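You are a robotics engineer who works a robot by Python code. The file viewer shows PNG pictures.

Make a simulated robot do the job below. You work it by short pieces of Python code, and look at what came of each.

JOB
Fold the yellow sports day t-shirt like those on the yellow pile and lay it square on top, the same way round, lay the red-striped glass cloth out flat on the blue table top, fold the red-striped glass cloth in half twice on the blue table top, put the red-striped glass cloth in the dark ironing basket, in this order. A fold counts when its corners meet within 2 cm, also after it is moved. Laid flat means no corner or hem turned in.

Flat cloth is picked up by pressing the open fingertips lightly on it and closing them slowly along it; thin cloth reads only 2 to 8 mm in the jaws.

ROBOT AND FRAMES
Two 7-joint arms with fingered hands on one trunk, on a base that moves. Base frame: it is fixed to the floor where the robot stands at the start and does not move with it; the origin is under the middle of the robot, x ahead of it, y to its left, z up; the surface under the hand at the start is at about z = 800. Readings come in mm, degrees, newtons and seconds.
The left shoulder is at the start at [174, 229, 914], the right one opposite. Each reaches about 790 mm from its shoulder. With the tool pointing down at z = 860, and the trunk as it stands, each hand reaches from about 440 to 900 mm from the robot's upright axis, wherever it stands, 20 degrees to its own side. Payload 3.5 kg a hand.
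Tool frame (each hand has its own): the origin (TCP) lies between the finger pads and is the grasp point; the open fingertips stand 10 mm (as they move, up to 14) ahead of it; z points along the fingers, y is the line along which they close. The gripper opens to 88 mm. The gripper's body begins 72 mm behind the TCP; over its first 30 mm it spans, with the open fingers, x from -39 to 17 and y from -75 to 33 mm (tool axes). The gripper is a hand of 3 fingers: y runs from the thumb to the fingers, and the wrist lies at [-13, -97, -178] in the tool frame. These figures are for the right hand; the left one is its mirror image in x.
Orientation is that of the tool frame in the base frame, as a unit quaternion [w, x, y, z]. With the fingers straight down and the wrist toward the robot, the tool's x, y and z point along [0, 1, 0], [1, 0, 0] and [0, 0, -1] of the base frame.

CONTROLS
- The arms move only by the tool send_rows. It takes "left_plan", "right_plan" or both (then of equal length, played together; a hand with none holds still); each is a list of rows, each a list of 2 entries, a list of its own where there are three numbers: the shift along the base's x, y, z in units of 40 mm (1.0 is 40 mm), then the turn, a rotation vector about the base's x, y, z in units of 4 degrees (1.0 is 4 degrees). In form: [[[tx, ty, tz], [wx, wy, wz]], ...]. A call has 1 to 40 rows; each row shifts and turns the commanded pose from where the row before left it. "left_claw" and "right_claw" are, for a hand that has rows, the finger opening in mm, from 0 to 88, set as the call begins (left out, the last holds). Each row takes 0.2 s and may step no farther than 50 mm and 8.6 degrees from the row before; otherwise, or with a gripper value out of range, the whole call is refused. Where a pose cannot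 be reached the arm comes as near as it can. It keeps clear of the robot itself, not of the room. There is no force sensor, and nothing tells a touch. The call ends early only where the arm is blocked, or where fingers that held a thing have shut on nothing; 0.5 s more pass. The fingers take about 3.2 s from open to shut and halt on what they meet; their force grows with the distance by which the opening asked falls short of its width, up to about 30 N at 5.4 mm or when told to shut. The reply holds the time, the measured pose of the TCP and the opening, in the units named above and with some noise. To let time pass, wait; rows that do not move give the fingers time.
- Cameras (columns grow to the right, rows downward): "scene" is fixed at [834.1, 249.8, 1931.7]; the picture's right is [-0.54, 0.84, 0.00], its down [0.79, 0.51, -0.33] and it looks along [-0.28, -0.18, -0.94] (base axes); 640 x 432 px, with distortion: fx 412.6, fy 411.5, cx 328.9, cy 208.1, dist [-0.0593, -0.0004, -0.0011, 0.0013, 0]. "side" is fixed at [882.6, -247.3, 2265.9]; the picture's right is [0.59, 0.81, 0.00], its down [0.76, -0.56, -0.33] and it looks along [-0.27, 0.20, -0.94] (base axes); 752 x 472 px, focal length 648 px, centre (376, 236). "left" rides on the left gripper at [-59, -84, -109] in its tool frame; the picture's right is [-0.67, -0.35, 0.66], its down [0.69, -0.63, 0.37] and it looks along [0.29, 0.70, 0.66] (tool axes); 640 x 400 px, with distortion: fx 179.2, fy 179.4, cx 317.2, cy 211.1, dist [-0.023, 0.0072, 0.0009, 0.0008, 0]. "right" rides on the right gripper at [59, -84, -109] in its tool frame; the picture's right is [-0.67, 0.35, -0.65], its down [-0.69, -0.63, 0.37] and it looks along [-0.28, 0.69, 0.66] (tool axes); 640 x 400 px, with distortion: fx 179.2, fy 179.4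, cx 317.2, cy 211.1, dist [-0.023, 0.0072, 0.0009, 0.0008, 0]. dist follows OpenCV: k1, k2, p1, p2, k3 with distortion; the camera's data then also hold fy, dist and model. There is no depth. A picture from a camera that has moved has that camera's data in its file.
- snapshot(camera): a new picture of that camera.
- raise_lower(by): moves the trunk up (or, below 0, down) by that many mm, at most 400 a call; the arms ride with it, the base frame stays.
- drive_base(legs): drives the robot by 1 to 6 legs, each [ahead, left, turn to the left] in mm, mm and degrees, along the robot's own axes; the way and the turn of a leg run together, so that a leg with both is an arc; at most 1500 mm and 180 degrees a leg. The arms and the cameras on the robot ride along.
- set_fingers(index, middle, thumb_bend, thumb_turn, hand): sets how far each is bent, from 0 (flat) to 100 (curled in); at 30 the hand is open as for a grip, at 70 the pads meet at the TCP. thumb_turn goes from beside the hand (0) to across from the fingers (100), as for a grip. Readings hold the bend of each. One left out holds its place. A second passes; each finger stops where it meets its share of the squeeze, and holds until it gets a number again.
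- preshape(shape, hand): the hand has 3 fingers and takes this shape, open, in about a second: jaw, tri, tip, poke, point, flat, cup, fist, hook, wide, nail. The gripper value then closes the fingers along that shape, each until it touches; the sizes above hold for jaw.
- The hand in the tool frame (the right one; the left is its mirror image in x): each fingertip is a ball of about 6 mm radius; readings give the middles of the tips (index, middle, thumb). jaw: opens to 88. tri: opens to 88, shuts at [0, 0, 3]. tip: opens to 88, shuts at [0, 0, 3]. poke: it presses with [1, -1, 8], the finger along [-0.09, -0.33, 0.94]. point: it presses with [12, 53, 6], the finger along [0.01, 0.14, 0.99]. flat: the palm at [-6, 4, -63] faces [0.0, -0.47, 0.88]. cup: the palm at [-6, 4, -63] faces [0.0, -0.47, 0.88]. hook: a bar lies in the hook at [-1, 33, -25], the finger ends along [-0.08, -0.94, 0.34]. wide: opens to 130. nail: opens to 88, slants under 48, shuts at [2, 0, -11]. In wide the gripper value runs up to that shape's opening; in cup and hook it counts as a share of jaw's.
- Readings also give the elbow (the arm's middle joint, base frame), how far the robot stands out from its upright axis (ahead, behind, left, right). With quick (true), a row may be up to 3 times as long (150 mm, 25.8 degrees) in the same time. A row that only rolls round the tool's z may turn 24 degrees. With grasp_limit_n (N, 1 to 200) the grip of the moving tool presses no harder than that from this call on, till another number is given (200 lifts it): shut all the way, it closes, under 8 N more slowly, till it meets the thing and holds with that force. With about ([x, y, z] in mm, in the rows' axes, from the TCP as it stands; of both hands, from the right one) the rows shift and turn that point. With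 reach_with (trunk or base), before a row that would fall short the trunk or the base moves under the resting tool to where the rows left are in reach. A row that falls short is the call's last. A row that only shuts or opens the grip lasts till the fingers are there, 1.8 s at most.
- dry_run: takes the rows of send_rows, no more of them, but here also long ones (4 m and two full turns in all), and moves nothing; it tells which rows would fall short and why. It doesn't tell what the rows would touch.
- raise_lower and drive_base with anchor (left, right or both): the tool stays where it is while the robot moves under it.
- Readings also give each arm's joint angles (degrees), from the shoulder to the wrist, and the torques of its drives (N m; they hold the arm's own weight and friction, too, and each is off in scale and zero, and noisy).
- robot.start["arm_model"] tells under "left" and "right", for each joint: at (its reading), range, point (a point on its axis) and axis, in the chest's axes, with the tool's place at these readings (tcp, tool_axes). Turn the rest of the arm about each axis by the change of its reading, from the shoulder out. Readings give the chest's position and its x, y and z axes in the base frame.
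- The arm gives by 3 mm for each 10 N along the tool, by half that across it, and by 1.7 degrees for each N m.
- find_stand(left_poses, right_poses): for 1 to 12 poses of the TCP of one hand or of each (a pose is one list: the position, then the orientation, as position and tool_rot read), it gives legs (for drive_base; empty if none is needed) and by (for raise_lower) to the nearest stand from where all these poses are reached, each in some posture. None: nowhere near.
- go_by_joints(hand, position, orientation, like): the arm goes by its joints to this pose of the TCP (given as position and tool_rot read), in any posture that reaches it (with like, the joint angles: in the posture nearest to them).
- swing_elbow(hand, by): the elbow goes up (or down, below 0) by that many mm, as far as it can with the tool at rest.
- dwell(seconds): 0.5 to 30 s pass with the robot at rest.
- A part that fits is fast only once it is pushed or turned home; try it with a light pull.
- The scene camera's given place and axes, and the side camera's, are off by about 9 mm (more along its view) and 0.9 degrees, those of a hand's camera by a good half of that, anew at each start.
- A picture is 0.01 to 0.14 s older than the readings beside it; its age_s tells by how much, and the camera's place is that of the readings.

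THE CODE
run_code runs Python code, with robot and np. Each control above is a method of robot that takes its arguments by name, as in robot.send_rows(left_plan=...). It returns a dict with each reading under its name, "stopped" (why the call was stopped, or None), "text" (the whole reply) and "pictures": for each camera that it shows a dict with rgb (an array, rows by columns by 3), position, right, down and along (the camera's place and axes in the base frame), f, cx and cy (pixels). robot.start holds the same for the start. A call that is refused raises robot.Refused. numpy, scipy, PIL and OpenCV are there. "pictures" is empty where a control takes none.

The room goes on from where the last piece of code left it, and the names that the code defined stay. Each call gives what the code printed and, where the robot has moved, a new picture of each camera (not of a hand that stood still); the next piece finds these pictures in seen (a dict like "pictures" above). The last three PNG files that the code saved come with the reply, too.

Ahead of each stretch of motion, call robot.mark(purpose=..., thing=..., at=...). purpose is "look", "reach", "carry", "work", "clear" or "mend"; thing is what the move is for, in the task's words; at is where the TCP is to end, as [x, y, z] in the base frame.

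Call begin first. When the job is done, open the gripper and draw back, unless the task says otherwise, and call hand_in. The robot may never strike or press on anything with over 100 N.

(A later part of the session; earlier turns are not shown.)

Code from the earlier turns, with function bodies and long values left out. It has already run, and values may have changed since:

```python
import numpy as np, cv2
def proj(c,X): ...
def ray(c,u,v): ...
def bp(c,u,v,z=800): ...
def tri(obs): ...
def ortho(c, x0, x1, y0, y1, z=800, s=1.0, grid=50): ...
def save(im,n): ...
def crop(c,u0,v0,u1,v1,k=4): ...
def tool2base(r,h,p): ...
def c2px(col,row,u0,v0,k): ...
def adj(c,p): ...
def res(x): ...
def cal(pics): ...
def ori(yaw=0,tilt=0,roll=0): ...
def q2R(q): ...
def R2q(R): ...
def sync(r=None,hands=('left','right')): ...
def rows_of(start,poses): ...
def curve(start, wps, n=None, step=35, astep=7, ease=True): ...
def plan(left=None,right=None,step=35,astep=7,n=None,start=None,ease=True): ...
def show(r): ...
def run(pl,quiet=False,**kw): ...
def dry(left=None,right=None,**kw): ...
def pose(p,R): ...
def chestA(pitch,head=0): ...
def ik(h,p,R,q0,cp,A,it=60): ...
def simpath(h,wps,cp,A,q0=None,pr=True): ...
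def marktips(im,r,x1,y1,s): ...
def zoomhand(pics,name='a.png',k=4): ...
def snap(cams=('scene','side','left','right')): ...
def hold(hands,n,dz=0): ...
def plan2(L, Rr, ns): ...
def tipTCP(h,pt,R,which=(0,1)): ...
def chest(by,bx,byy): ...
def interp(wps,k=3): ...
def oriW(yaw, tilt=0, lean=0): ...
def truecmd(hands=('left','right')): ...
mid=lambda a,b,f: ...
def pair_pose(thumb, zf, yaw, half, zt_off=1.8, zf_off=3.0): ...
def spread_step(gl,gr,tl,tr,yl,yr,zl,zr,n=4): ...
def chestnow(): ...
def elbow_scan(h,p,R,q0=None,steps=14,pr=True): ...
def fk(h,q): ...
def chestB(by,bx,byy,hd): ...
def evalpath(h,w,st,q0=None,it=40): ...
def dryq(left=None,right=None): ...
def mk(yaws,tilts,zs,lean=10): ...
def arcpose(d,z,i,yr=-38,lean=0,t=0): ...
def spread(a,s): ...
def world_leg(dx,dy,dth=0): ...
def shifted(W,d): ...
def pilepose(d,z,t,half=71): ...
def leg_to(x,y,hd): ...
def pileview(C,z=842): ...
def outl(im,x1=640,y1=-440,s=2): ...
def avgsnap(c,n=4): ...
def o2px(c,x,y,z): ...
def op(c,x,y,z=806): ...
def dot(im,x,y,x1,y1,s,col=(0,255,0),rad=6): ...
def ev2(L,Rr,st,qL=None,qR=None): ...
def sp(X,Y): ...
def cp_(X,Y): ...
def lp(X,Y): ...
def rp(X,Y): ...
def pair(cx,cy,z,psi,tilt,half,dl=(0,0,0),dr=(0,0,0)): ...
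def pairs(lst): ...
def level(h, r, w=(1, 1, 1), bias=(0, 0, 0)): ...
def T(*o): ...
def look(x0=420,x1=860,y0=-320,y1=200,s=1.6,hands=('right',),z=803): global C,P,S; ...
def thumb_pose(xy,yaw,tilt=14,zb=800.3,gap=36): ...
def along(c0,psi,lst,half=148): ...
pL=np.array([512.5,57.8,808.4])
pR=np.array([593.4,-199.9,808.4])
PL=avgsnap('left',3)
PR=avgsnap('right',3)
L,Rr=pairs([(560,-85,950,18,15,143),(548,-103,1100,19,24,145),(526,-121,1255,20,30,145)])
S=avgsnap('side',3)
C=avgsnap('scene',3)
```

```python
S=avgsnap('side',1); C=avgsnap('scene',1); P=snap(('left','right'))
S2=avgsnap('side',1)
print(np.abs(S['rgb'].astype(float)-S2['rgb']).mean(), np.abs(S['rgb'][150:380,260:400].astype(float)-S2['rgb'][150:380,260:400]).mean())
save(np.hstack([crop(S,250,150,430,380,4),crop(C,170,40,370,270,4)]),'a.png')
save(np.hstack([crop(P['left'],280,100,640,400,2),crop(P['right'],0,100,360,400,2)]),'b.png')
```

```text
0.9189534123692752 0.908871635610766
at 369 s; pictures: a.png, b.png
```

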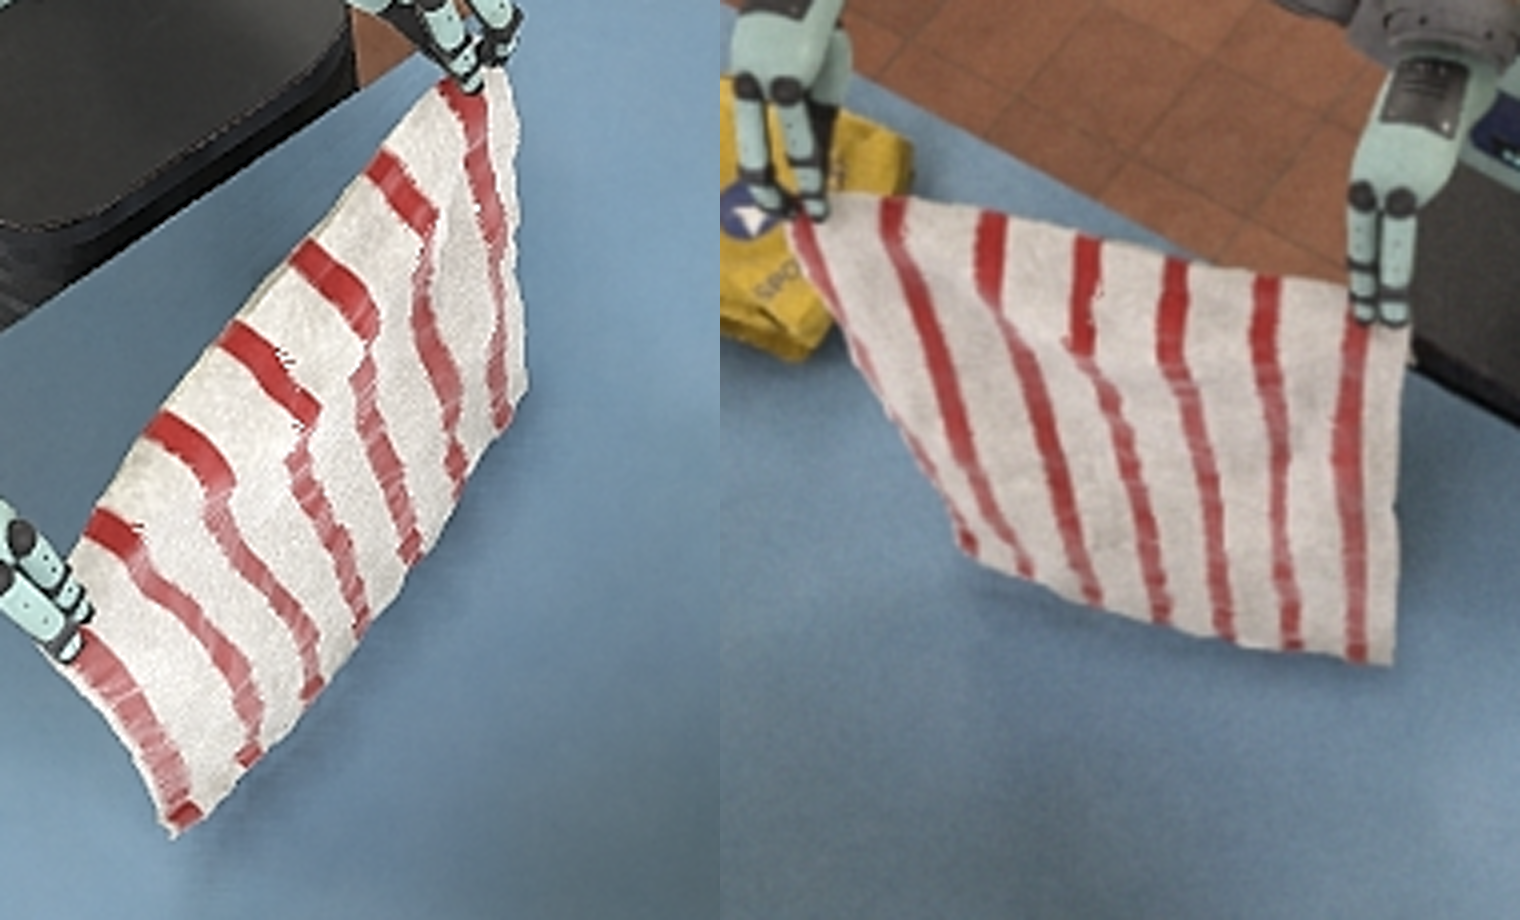

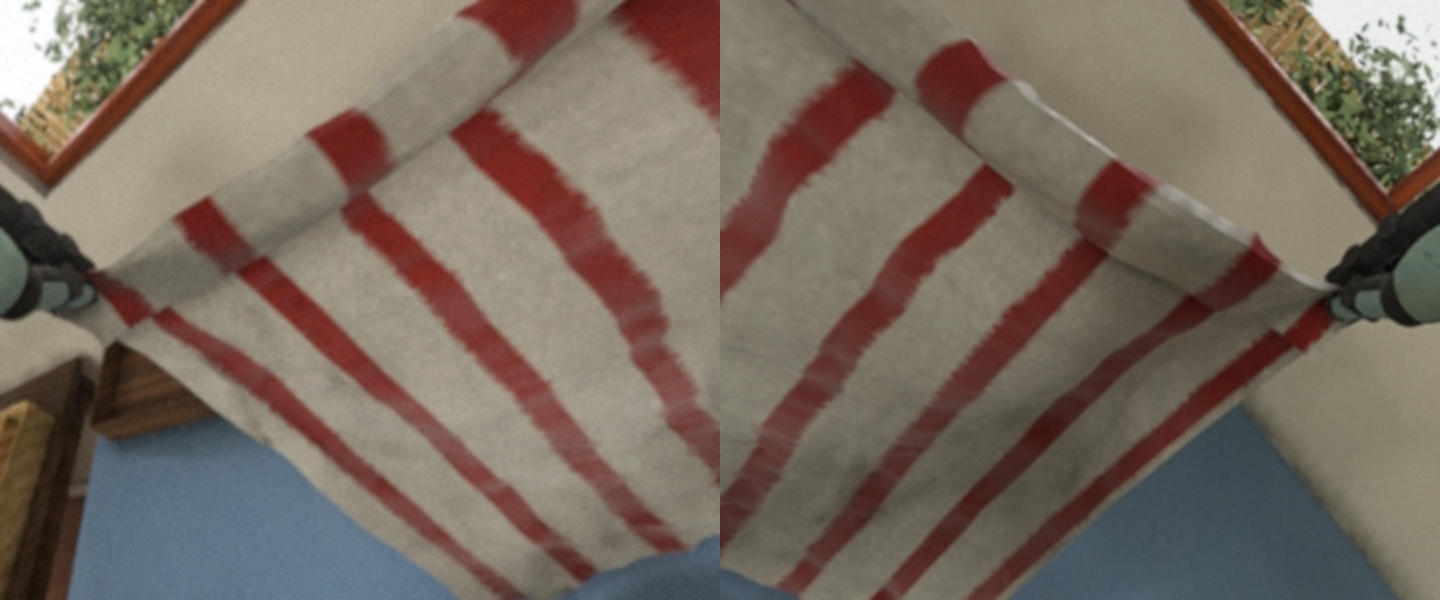

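```python
FL=tri([(S,381.75,247),(C,338.75,206.25)]); FR=tri([(S,293,359.5),(C,231.25,178.75)])
print(FL,FR,np.linalg.norm(FL[0]-FR[0]))
# held corners
print('heldL ray',[bp(P['left'],280+105/2,100+345/2,z).round(0) for z in (1240,1230,1220,1210)])
print('heldR ray',[bp(P['right'],(1303-720)/2,100+352/2,z).round(0) for z in (1240,1230,1220,1210)])
L,Rr=along((530,-120),20,[(30,1215,30),(110,1130,30),(200,1045,32),(262,975,30),(190,950,22),(120,905,12),(85,860,5)],half=148)
print(dryq(L,Rr))
```

```text
(array([486.68116795,  38.98452262, 804.67296901]), [1.5361263188659877, 1.5361263188660177]) (array([ 585.20929951, -278.57724777,  807.09032913]), [0.7093995051452744, 0.7093995051454125]) 332.50430727327193
heldL ray [array([ 452.,    6., 1240.]), array([ 463.,   20., 1230.]), array([ 475.,   33., 1220.]), array([ 486.,   47., 1210.])]
heldR ray [array([ 545., -261., 1240.]), array([ 561., -263., 1230.]), array([ 577., -265., 1220.]), array([ 592., -268., 1210.])]
every row is in reach
at 369 s; pictures: scene, side
```

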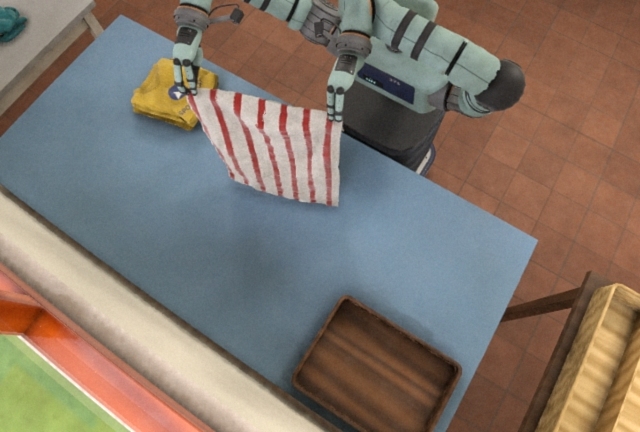

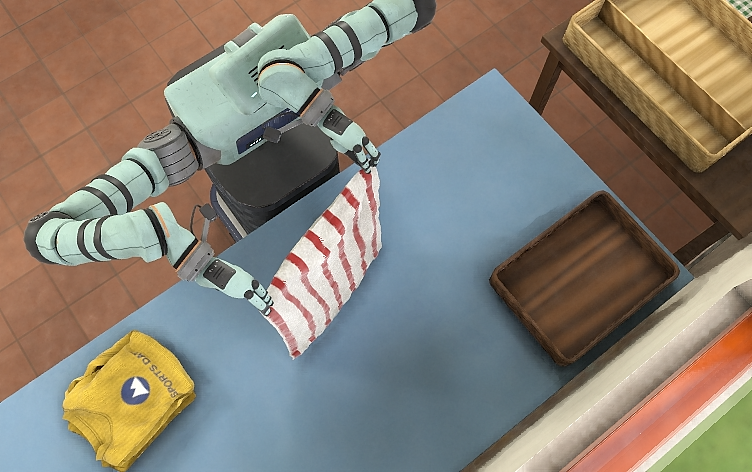

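```python
def along(c0,psi,lst,half=149,yawL=None,yawR=None,dn=0):
    uu=np.array([np.cos(np.radians(psi)),np.sin(np.radians(psi)),0]); nn=np.array([-uu[1],uu[0],0])
    L=[];Rr=[]
    for e in lst:
        s,z,t=e[:3]; yr=e[3] if len(e)>3 else psi
        c=np.array([c0[0],c0[1],z],float)+s*uu+dn*nn
        L.append((c+half*nn,ori(psi,t))); Rr.append((c-half*nn,ori(yr,t)))
    return L,Rr
c0=(532,-119)
lst=[(48,1230,30,17),(108,1172,30,15),(190,1092,30,14),(270,1005,30,13),(268,980,28,13),(205,960,20,14),(135,905,12,17),(90,855,5,20),(70,815,0,20)]
L,Rr=along(c0,20,lst)
print(dryq(L,Rr))
L2,R2=along((555,-111),20,lst); print(dryq(L2,R2))
robot.mark(purpose='work',thing='red-striped glass cloth',at=Rr[2][0].round().tolist())
r=run(plan2(L[:3],Rr[:3],[3,3,4]))
look(hands=('left','right'),x0=420,x1=880,y0=-330,y1=190,s=1.5,z=801.5)
```

```text
every row is in reach
every row is in reach
t 371.9 stopped: None base [10.3, -25.7, 0.3] chest [74.2, -22.1, 1033.0]
  left [661.9, 86.2, 1090.8] cmd [ 659.6   86.  1092. ] gap 0.0 tips [[-5.2, 0.1, 3.5], [9.1, -1.4, 1.8], [0.1, -6.1, 3.0]] J [122.0, 51.6, -73.9, 99.2, 85.7, -120.6, 128.0] T [13.94, 3.21, 5.57, -1.64, -0.57, -0.31, 0.07]
  right [762.5, -193.9, 1091.9] cmd [ 761.5 -194.  1092. ] gap 0.0 tips [[6.2, 1.3, 3.4], [-8.7, 2.5, 4.0], [-0.6, -6.1, 4.0]] J [125.2, 65.8, -91.3, 80.5, -120.1, 43.6, -144.5] T [11.25, 1.46, 7.38, -2.23, -0.13, -0.44, -0.02]
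at 373 s; pictures: scene, right, left, side, a.png, c.png
```

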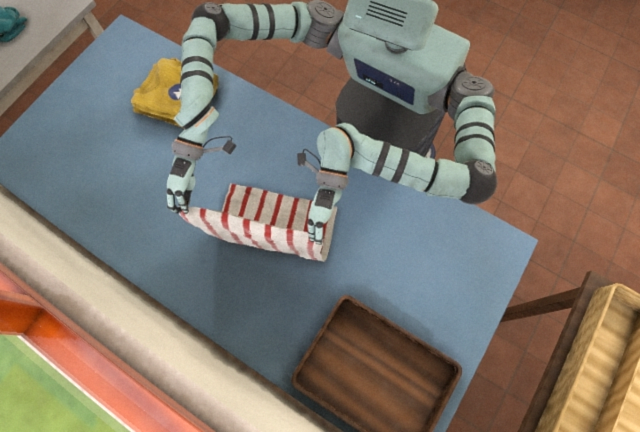

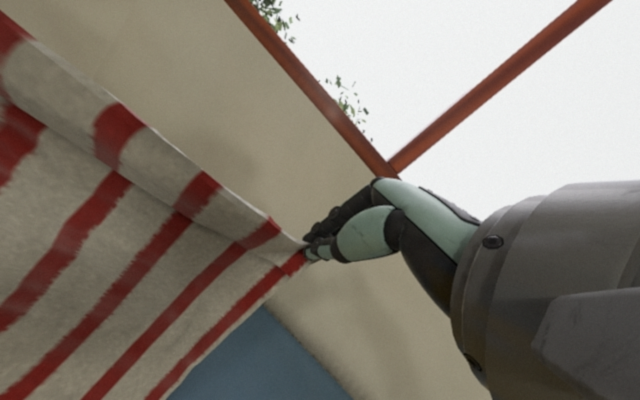

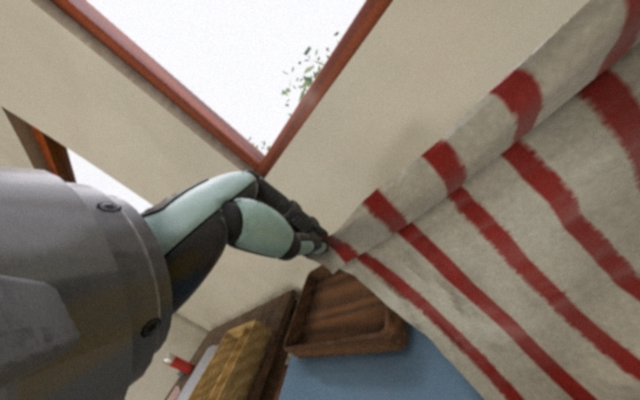

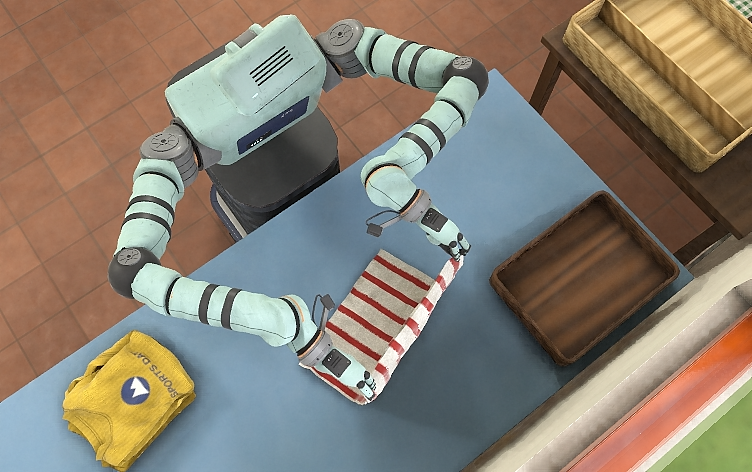

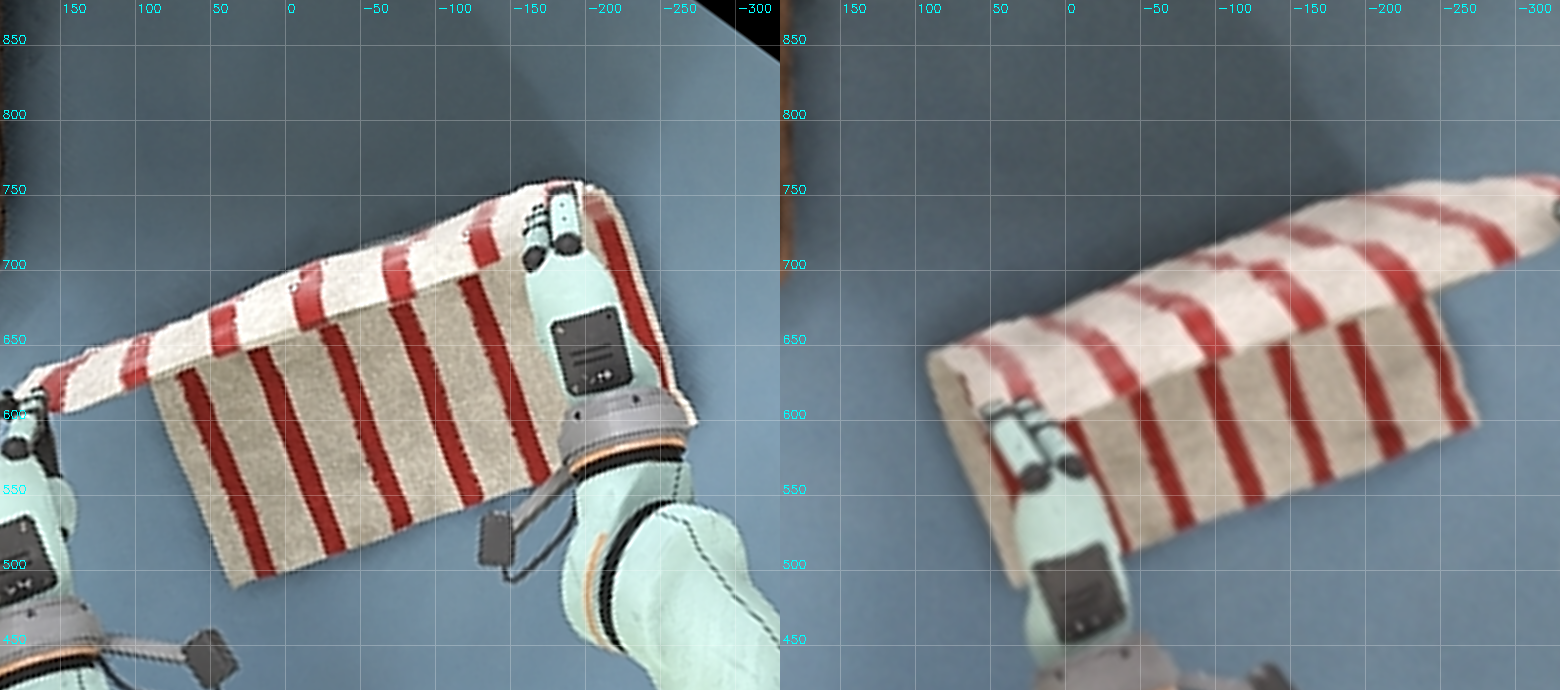

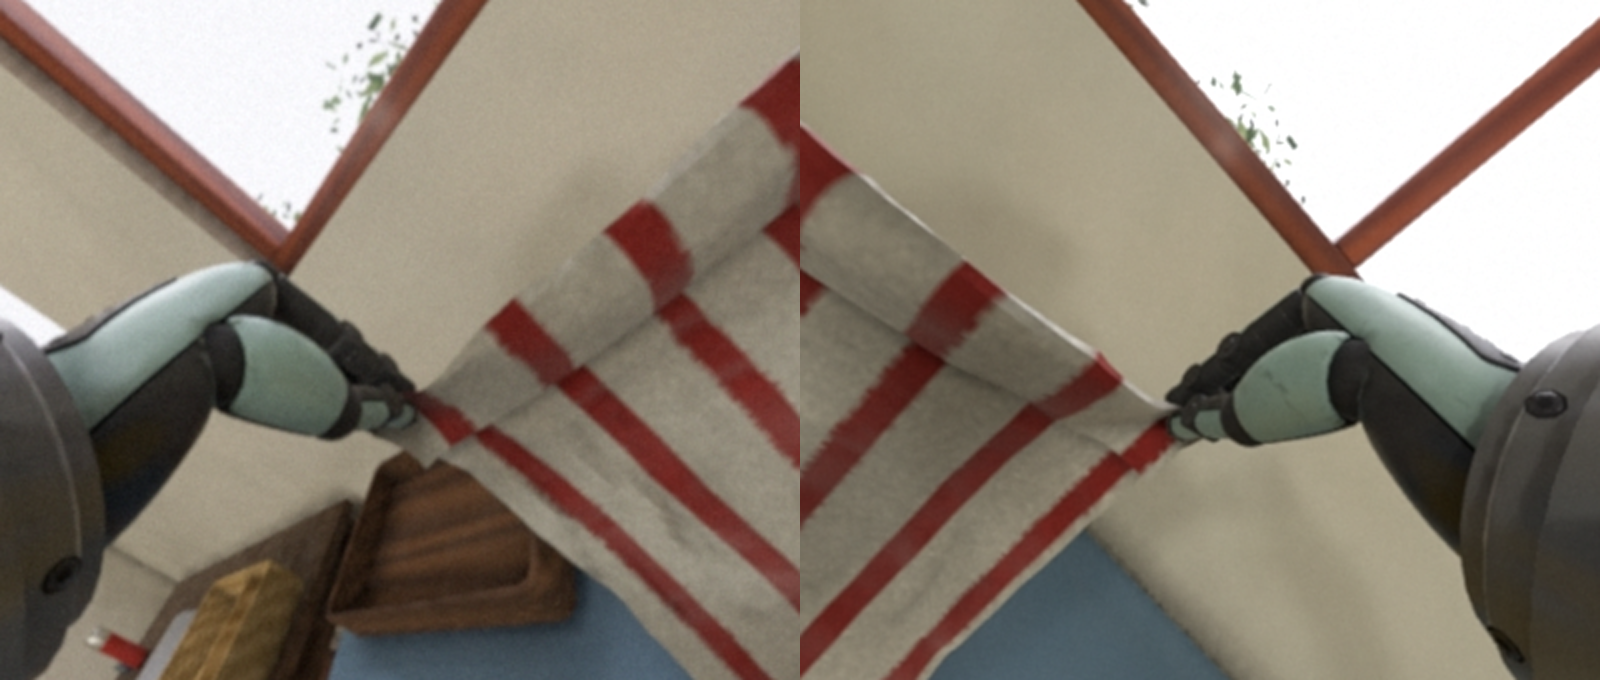

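```python
c0=(542,-120.5)
lst=[(268,1005,30,13),(262,980,28,13),(205,962,20,14),(135,915,10,17),(92,862,0,20)]
L,Rr=along(c0,20,lst,dn=1)
print(dryq(L,Rr))
robot.mark(purpose='work',thing='red-striped glass cloth',at=Rr[-1][0].round().tolist())
r=run(plan2(L,Rr,[4,2,2,3,4]))
look(hands=('left','right'),x0=420,x1=880,y0=-330,y1=190,s=1.5,z=801.5)
```

```text
every row is in reach
t 377.2 stopped: None base [10.3, -25.7, 0.3] chest [74.3, -22.3, 1032.4]
  left [577.8, 52.1, 862.0] cmd [577.1  51.9 862. ] gap 0.0 tips [[-6.1, 1.7, 3.2], [9.9, -0.2, 2.9], [0.5, -4.9, 2.6]] J [104.9, 47.4, -78.4, 108.8, 95.9, -114.4, 142.0] T [13.67, 4.1, 5.52, -0.39, -0.26, -0.38, 0.04]
  right [679.6, -228.7, 861.8] cmd [ 679.1 -228.1  862. ] gap 0.0 tips [[6.2, 1.3, 3.4], [-8.7, 4.4, 5.1], [-1.2, -6.3, 2.8]] J [112.5, 68.1, -100.0, 90.4, -106.5, 47.0, -158.6] T [11.25, 2.53, 7.32, -1.75, -0.1, -0.25, -0.02]
at 378 s; pictures: scene, right, left, side, a.png, c.png
```

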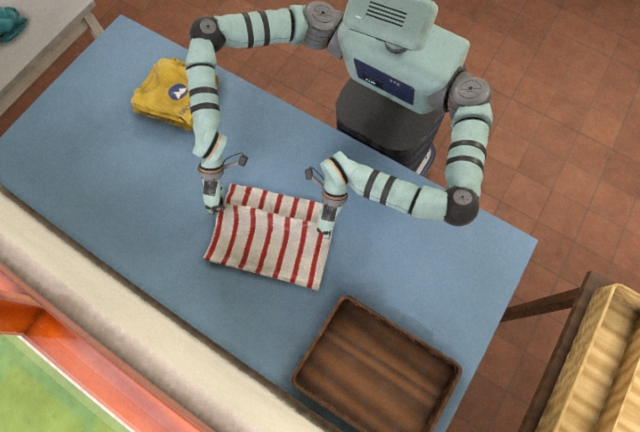

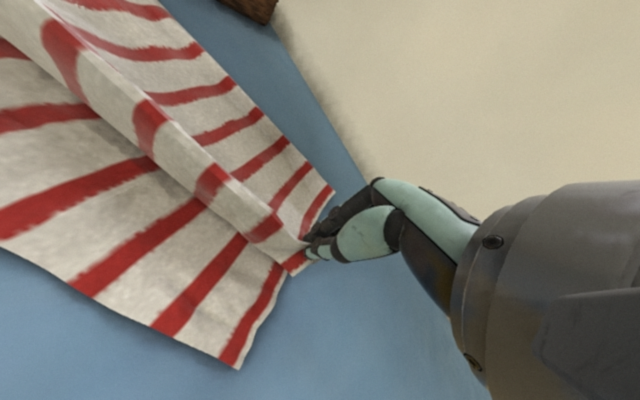

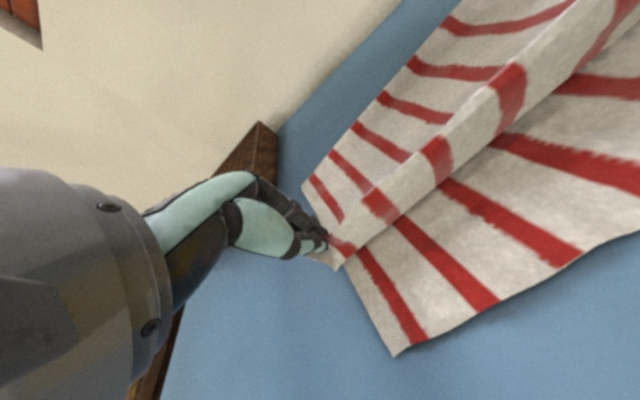

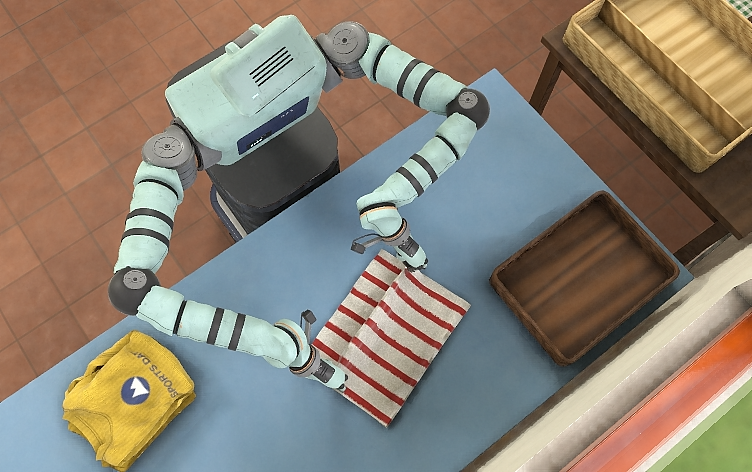

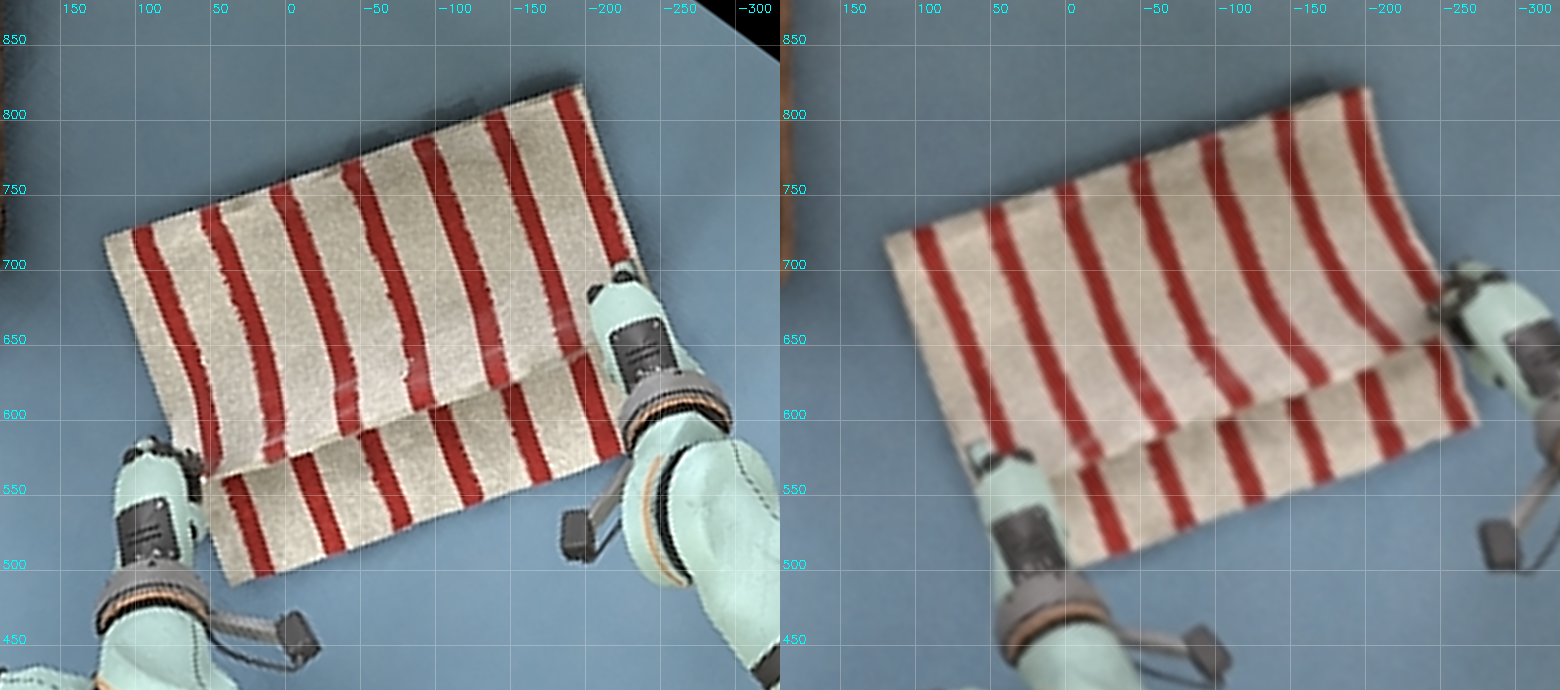

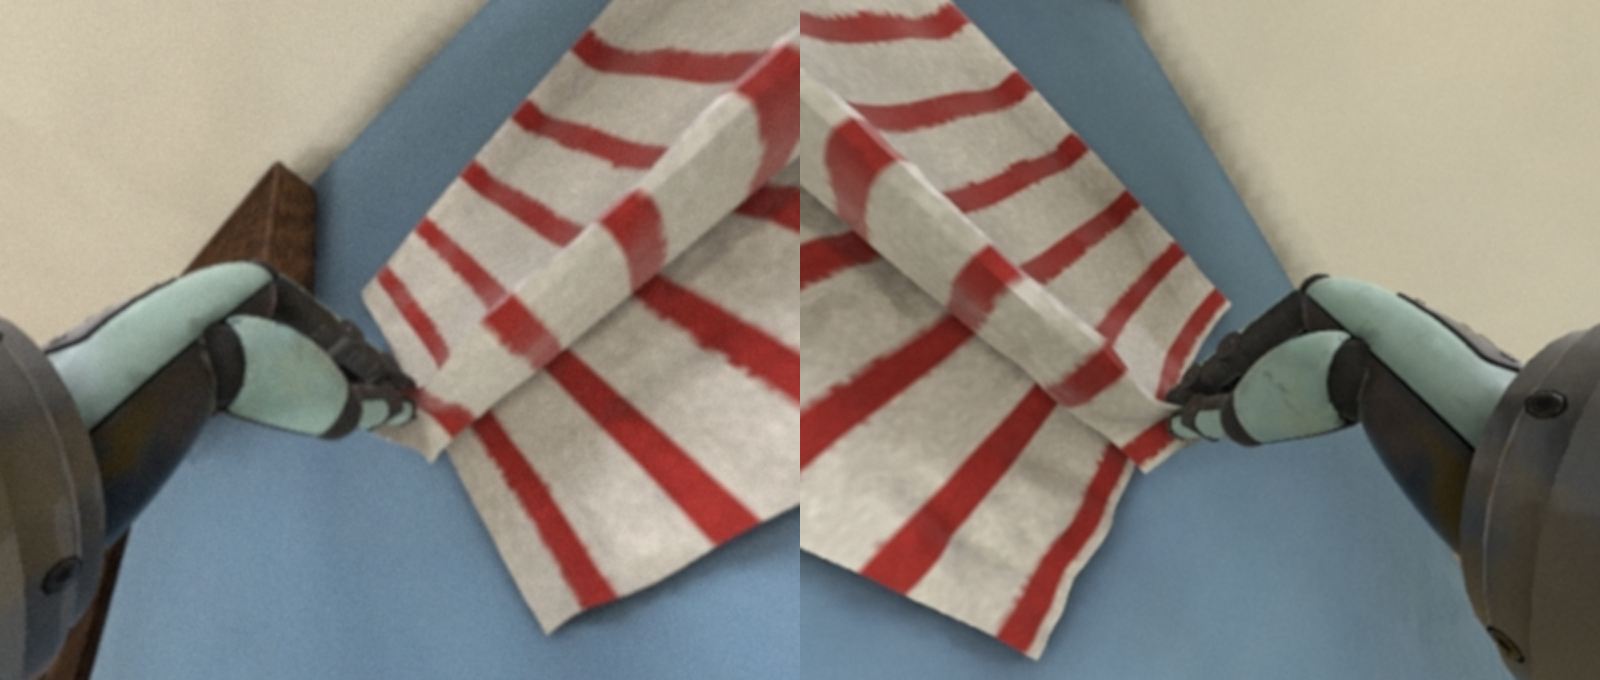

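```python
U=np.array([np.cos(np.radians(20)),np.sin(np.radians(20)),0]); N=np.array([-U[1],U[0],0]); O=np.array([542,-120.5,0])
def hp(s,z,t,nl=149.5,nr=-151,dl=3,dr=-2.4,yl=20,yr=20):
    return (O+(s+dl)*U+nl*N+[0,0,z],ori(yl,t)),(O+(s+dr)*U+nr*N+[0,0,z],ori(yr,t))
for t in (-10,-20,-30):
    a=[hp(66,858,t),hp(63,815,t),hp(55,811,t/2),hp(42,810,0)]
    print(t,dryq([x[0] for x in a],[x[1] for x in a]))
```

```text
-10 every row is in reach
-20 right hand would fall short: row 1, 2 (row 1: joint 7 at its end (1 is at the shoulder); short by 12.0 mm and 9.0 degrees; another posture of the arm 
-30 right hand would fall short: row 1, 2, 3 (row 1: joint 7 at its end (1 is at the shoulder); short by 19.0 mm and 20.0 degrees; another posture of the
at 378 s; pictures: scene, side
```

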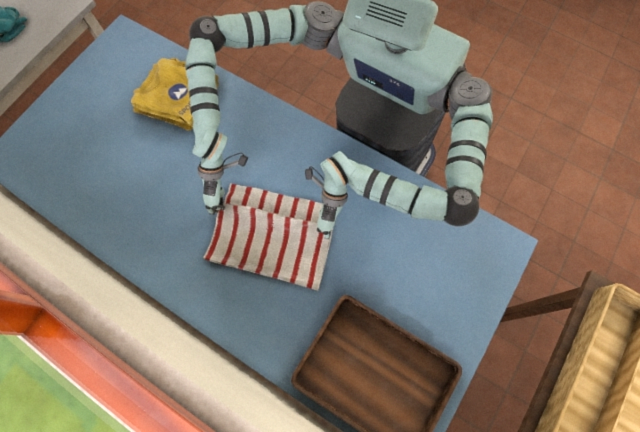

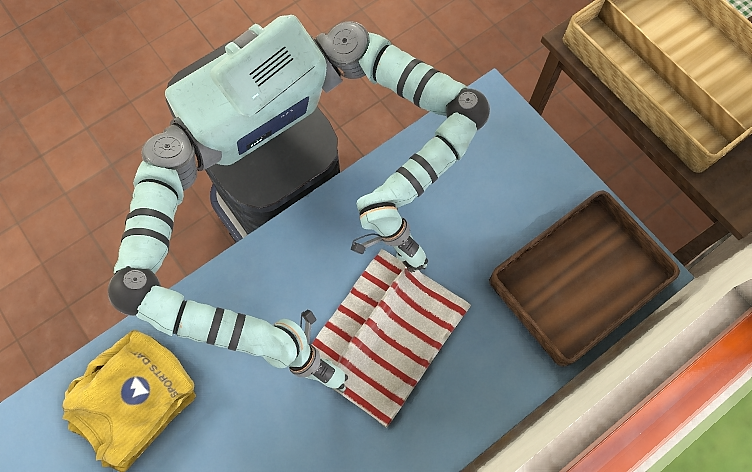

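```python
for t,yr in ((-15,20),(-15,16),(-20,14),(-20,10),(-25,8)):
    a=[hp(66,858,t,yr=yr),hp(63,815,t,yr=yr)]
    print(t,yr,dryq([x[0] for x in a],[x[1] for x in a])[:120])
# flap edge position at stripe 4 from both hand cameras
PL=avgsnap('left',3); PR=avgsnap('right',3)
save(np.hstack([crop(PL,400,0,640,240,3),crop(PR,0,0,240,240,3)]),'a.png')
```

```text
-15 20 right hand would fall short: row 1 (row 1: joint 7 at its end (1 is at the shoulder); short by 6.0 mm and 3.0 degrees; a
-15 16 every row is in reach
-20 14 right hand would fall short: row 1 (row 1: joint 7 at its end (1 is at the shoulder); short by 3.0 mm and 3.0 degrees; a
-20 10 every row is in reach
-25 8 every row is in reach
at 378 s; pictures: scene, side, a.png
```

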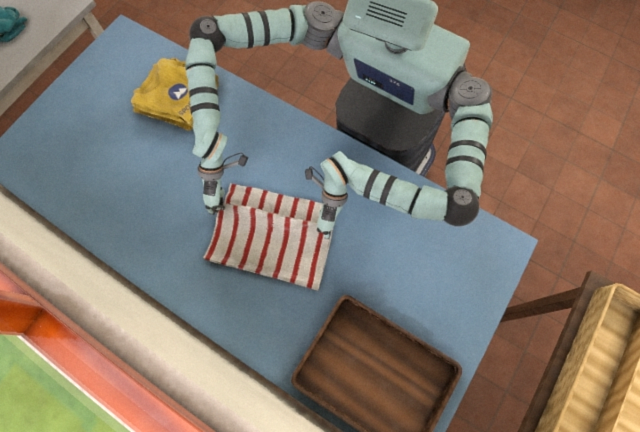

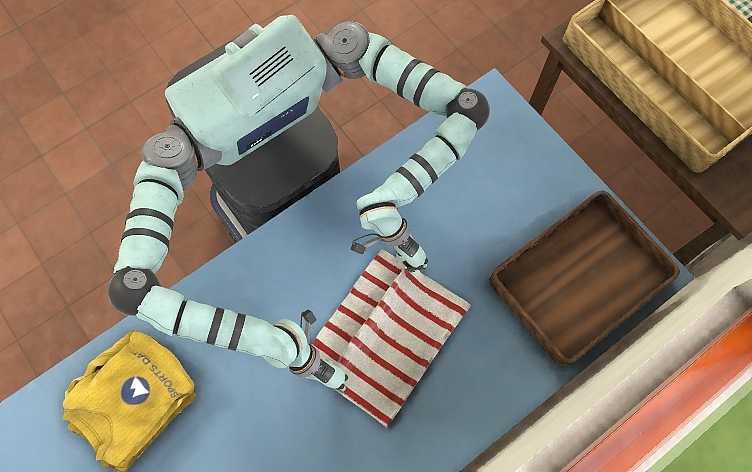

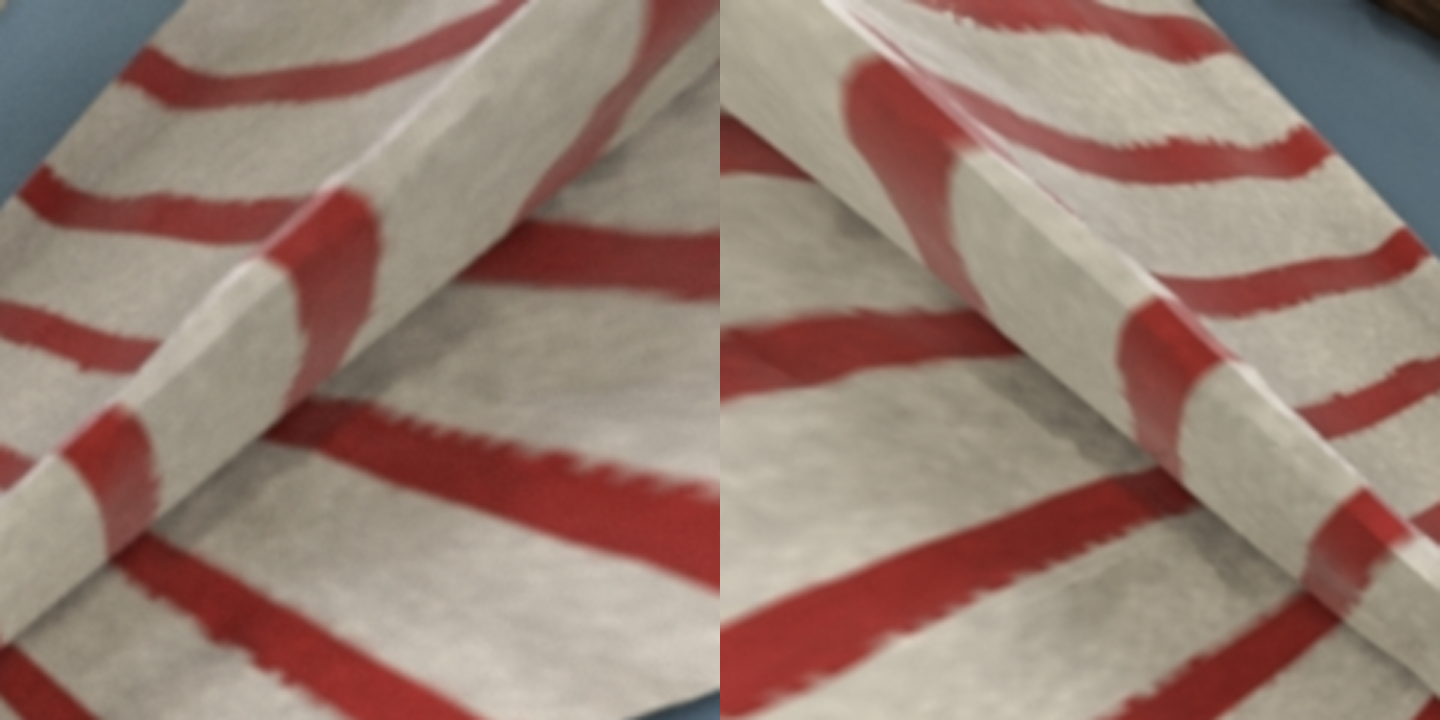

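```python
def sz(X): return np.round([(X-O)@U,(X-O)@N,X[2]],0)
for nm,a,b in (('edge4',(292,402),(1168,478)),('bulge4',(340,250),(1155,362)),('ridge4',(300,220),(1195,325)),('edge5',(128,540),(978,305)),('ridge5',(90,430),(940,95)),('edge3',(540,205),(1322,605)),):
    X,e=tri([(PL,400+a[0]/3,a[1]/3),(PR,(b[0]-720)/3,b[1]/3)]); print(nm,sz(X),np.round(e,1))
```

```text
edge4 [ 88.  -6. 806.] [1.6 1.6]
bulge4 [ 82.  -7. 854.] [0.6 0.6]
ridge4 [ 90.  -6. 860.] [0.3 0.3]
edge5 [ 88.  45. 811.] [0. 0.]
ridge5 [ 90.  44. 859.] [1.2 1.2]
edge3 [ 84. -57. 811.] [0.8 0.8]
at 378 s; pictures: none, as the robot has not moved
```

```python
a=[hp(108,850,0,yr=17),hp(126,836,0,yr=15),hp(136,821,-3,yr=14)]
b=[hp(115,819,-8,yr=14),hp(85,819,-12,yr=16),hp(66,818,-15,yr=16)]
print(dryq([x[0] for x in a+b],[x[1] for x in a+b]))
robot.mark(purpose='work',thing='red-striped glass cloth',at=b[-1][1][0].round().tolist())
r=run(plan2([x[0] for x in a+b[:1]],[x[1] for x in a+b[:1]],[2,1,2,2]))
look(hands=('left','right'),x0=420,x1=880,y0=-330,y1=190,s=1.5,z=803)
```

```text
every row is in reach
t 379.4 stopped: None base [10.3, -25.7, 0.3] chest [74.2, -22.1, 1032.5]
  left [602.0, 60.4, 818.9] cmd [601.8  60.3 819. ] gap 0.0 tips [[-6.6, 1.6, 4.3], [9.9, -0.2, 2.9], [0.5, -4.9, 2.6]] J [98.4, 45.7, -76.0, 98.4, 93.7, -106.1, 128.9] T [14.63, 3.69, 5.54, -0.18, -0.09, -0.2, -0.05]
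  right [699.5, -224.1, 819.5] cmd [ 699.5 -223.9  819. ] gap 0.0 tips [[6.2, 1.3, 3.4], [-8.7, 4.4, 5.1], [-1.2, -6.3, 2.8]] J [109.7, 58.0, -101.0, 76.5, -101.5, 53.5, -162.9] T [12.11, 3.0, 6.01, -1.97, -0.16, -0.03, -0.06]
at 379 s; pictures: scene, right, left, side, a.png, c.png
```

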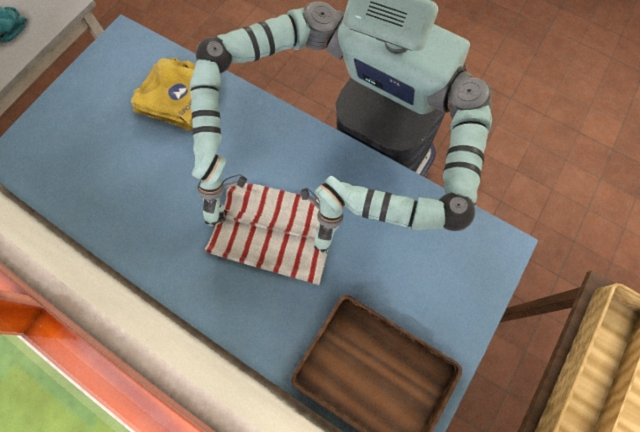

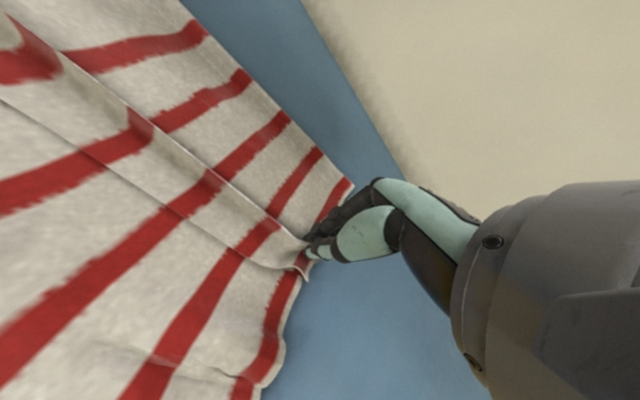

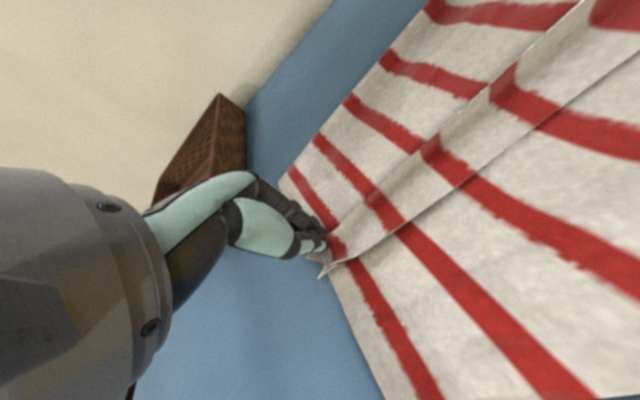

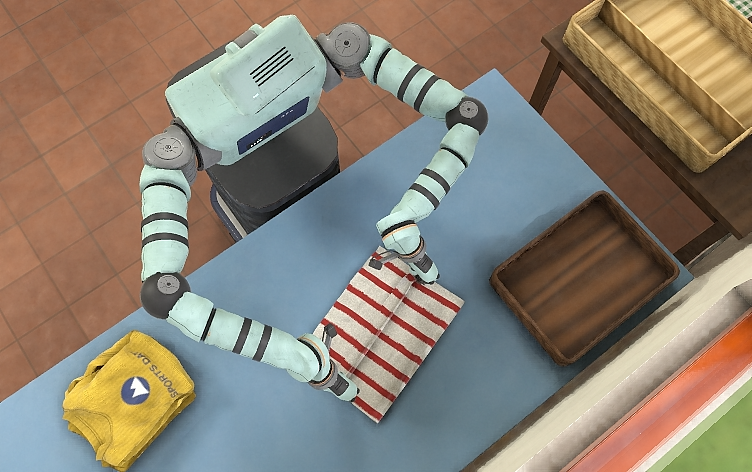

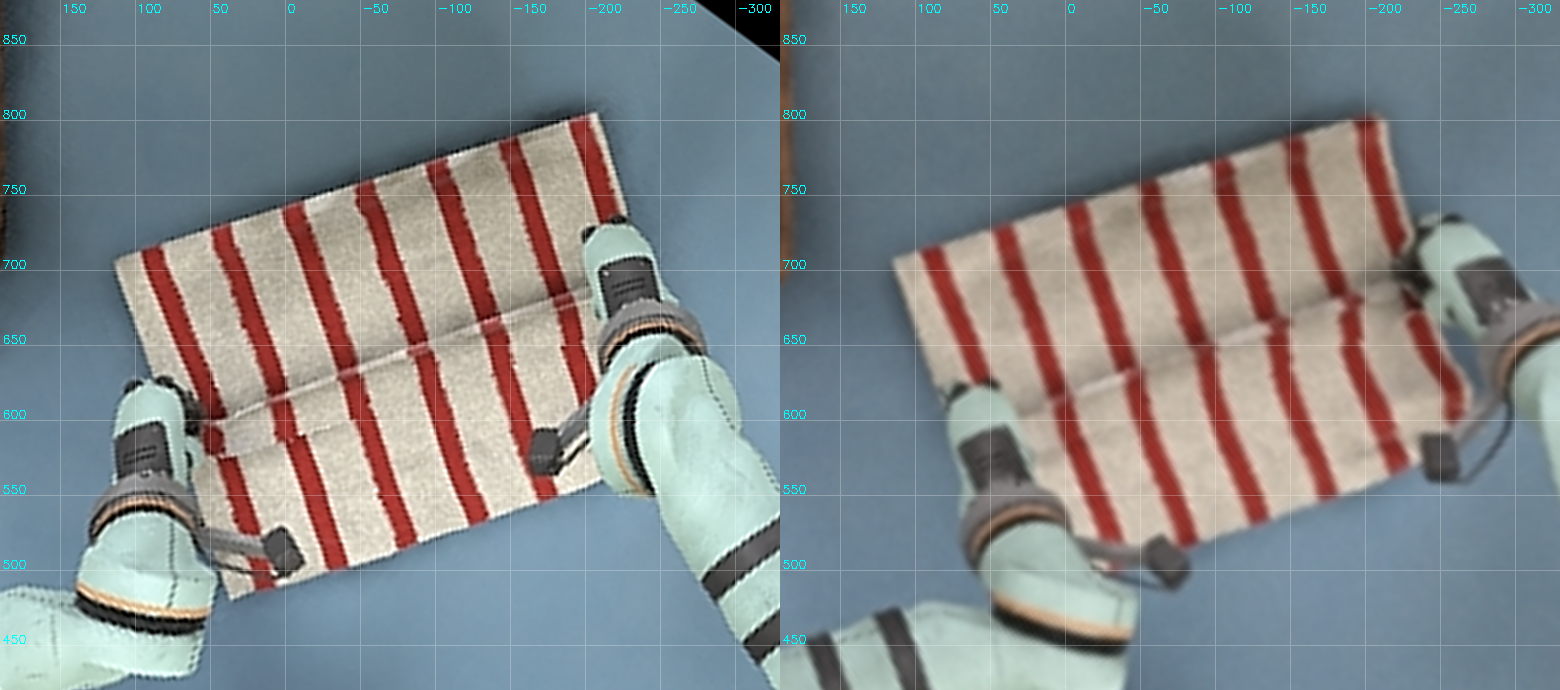

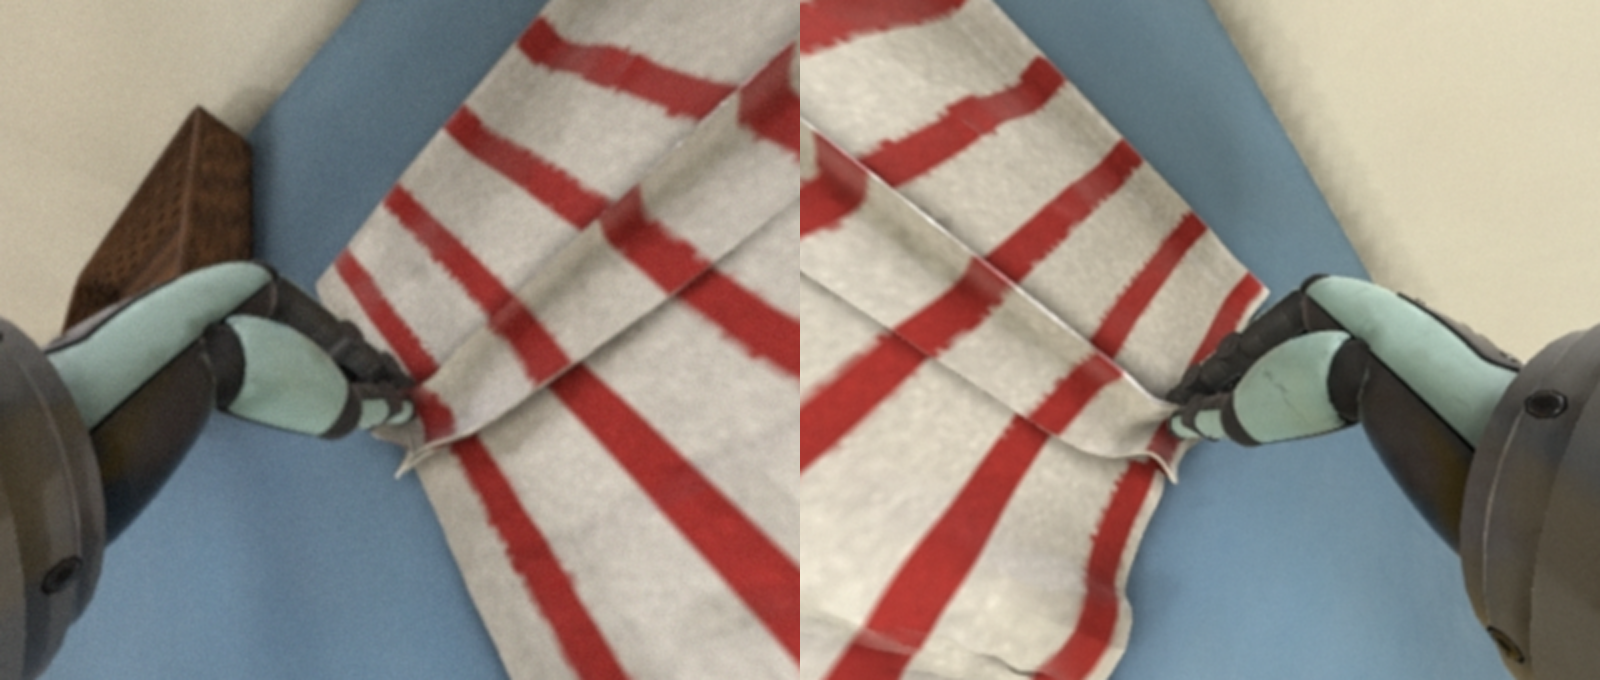

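```python
a=[hp(113,829,-10,yr=14,dr=-4),hp(100,835,-12,yr=15,dr=-6),hp(82,834,-14,yr=16,dr=-8)]
print(dryq([x[0] for x in a],[x[1] for x in a]))
r=run(plan2([x[0] for x in a],[x[1] for x in a],[2,2,2]))
look(hands=('left','right'),x0=420,x1=880,y0=-330,y1=190,s=1.5,z=803)
```

```text
every row is in reach
t 381.1 stopped: None base [10.3, -25.7, 0.3] chest [74.2, -22.1, 1032.4]
  left [571.0, 49.4, 834.3] cmd [570.7  49.1 834. ] gap 0.0 tips [[-6.6, 1.6, 4.3], [9.9, -0.2, 2.9], [0.5, -4.9, 2.6]] J [101.1, 46.8, -75.7, 101.5, 103.2, -108.1, 131.7] T [14.47, 4.09, 5.49, -0.41, -0.11, -0.38, -0.07]
  right [663.2, -237.8, 834.3] cmd [ 663.2 -237.1  834. ] gap 0.0 tips [[6.2, 1.3, 3.4], [-8.7, 4.4, 5.1], [-1.4, -5.2, 3.1]] J [112.6, 62.8, -102.0, 82.7, -99.3, 60.2, -167.9] T [11.38, 3.28, 6.64, -2.53, -0.23, -0.16, -0.14]
at 381 s; pictures: scene, right, left, side, a.png, c.png
```

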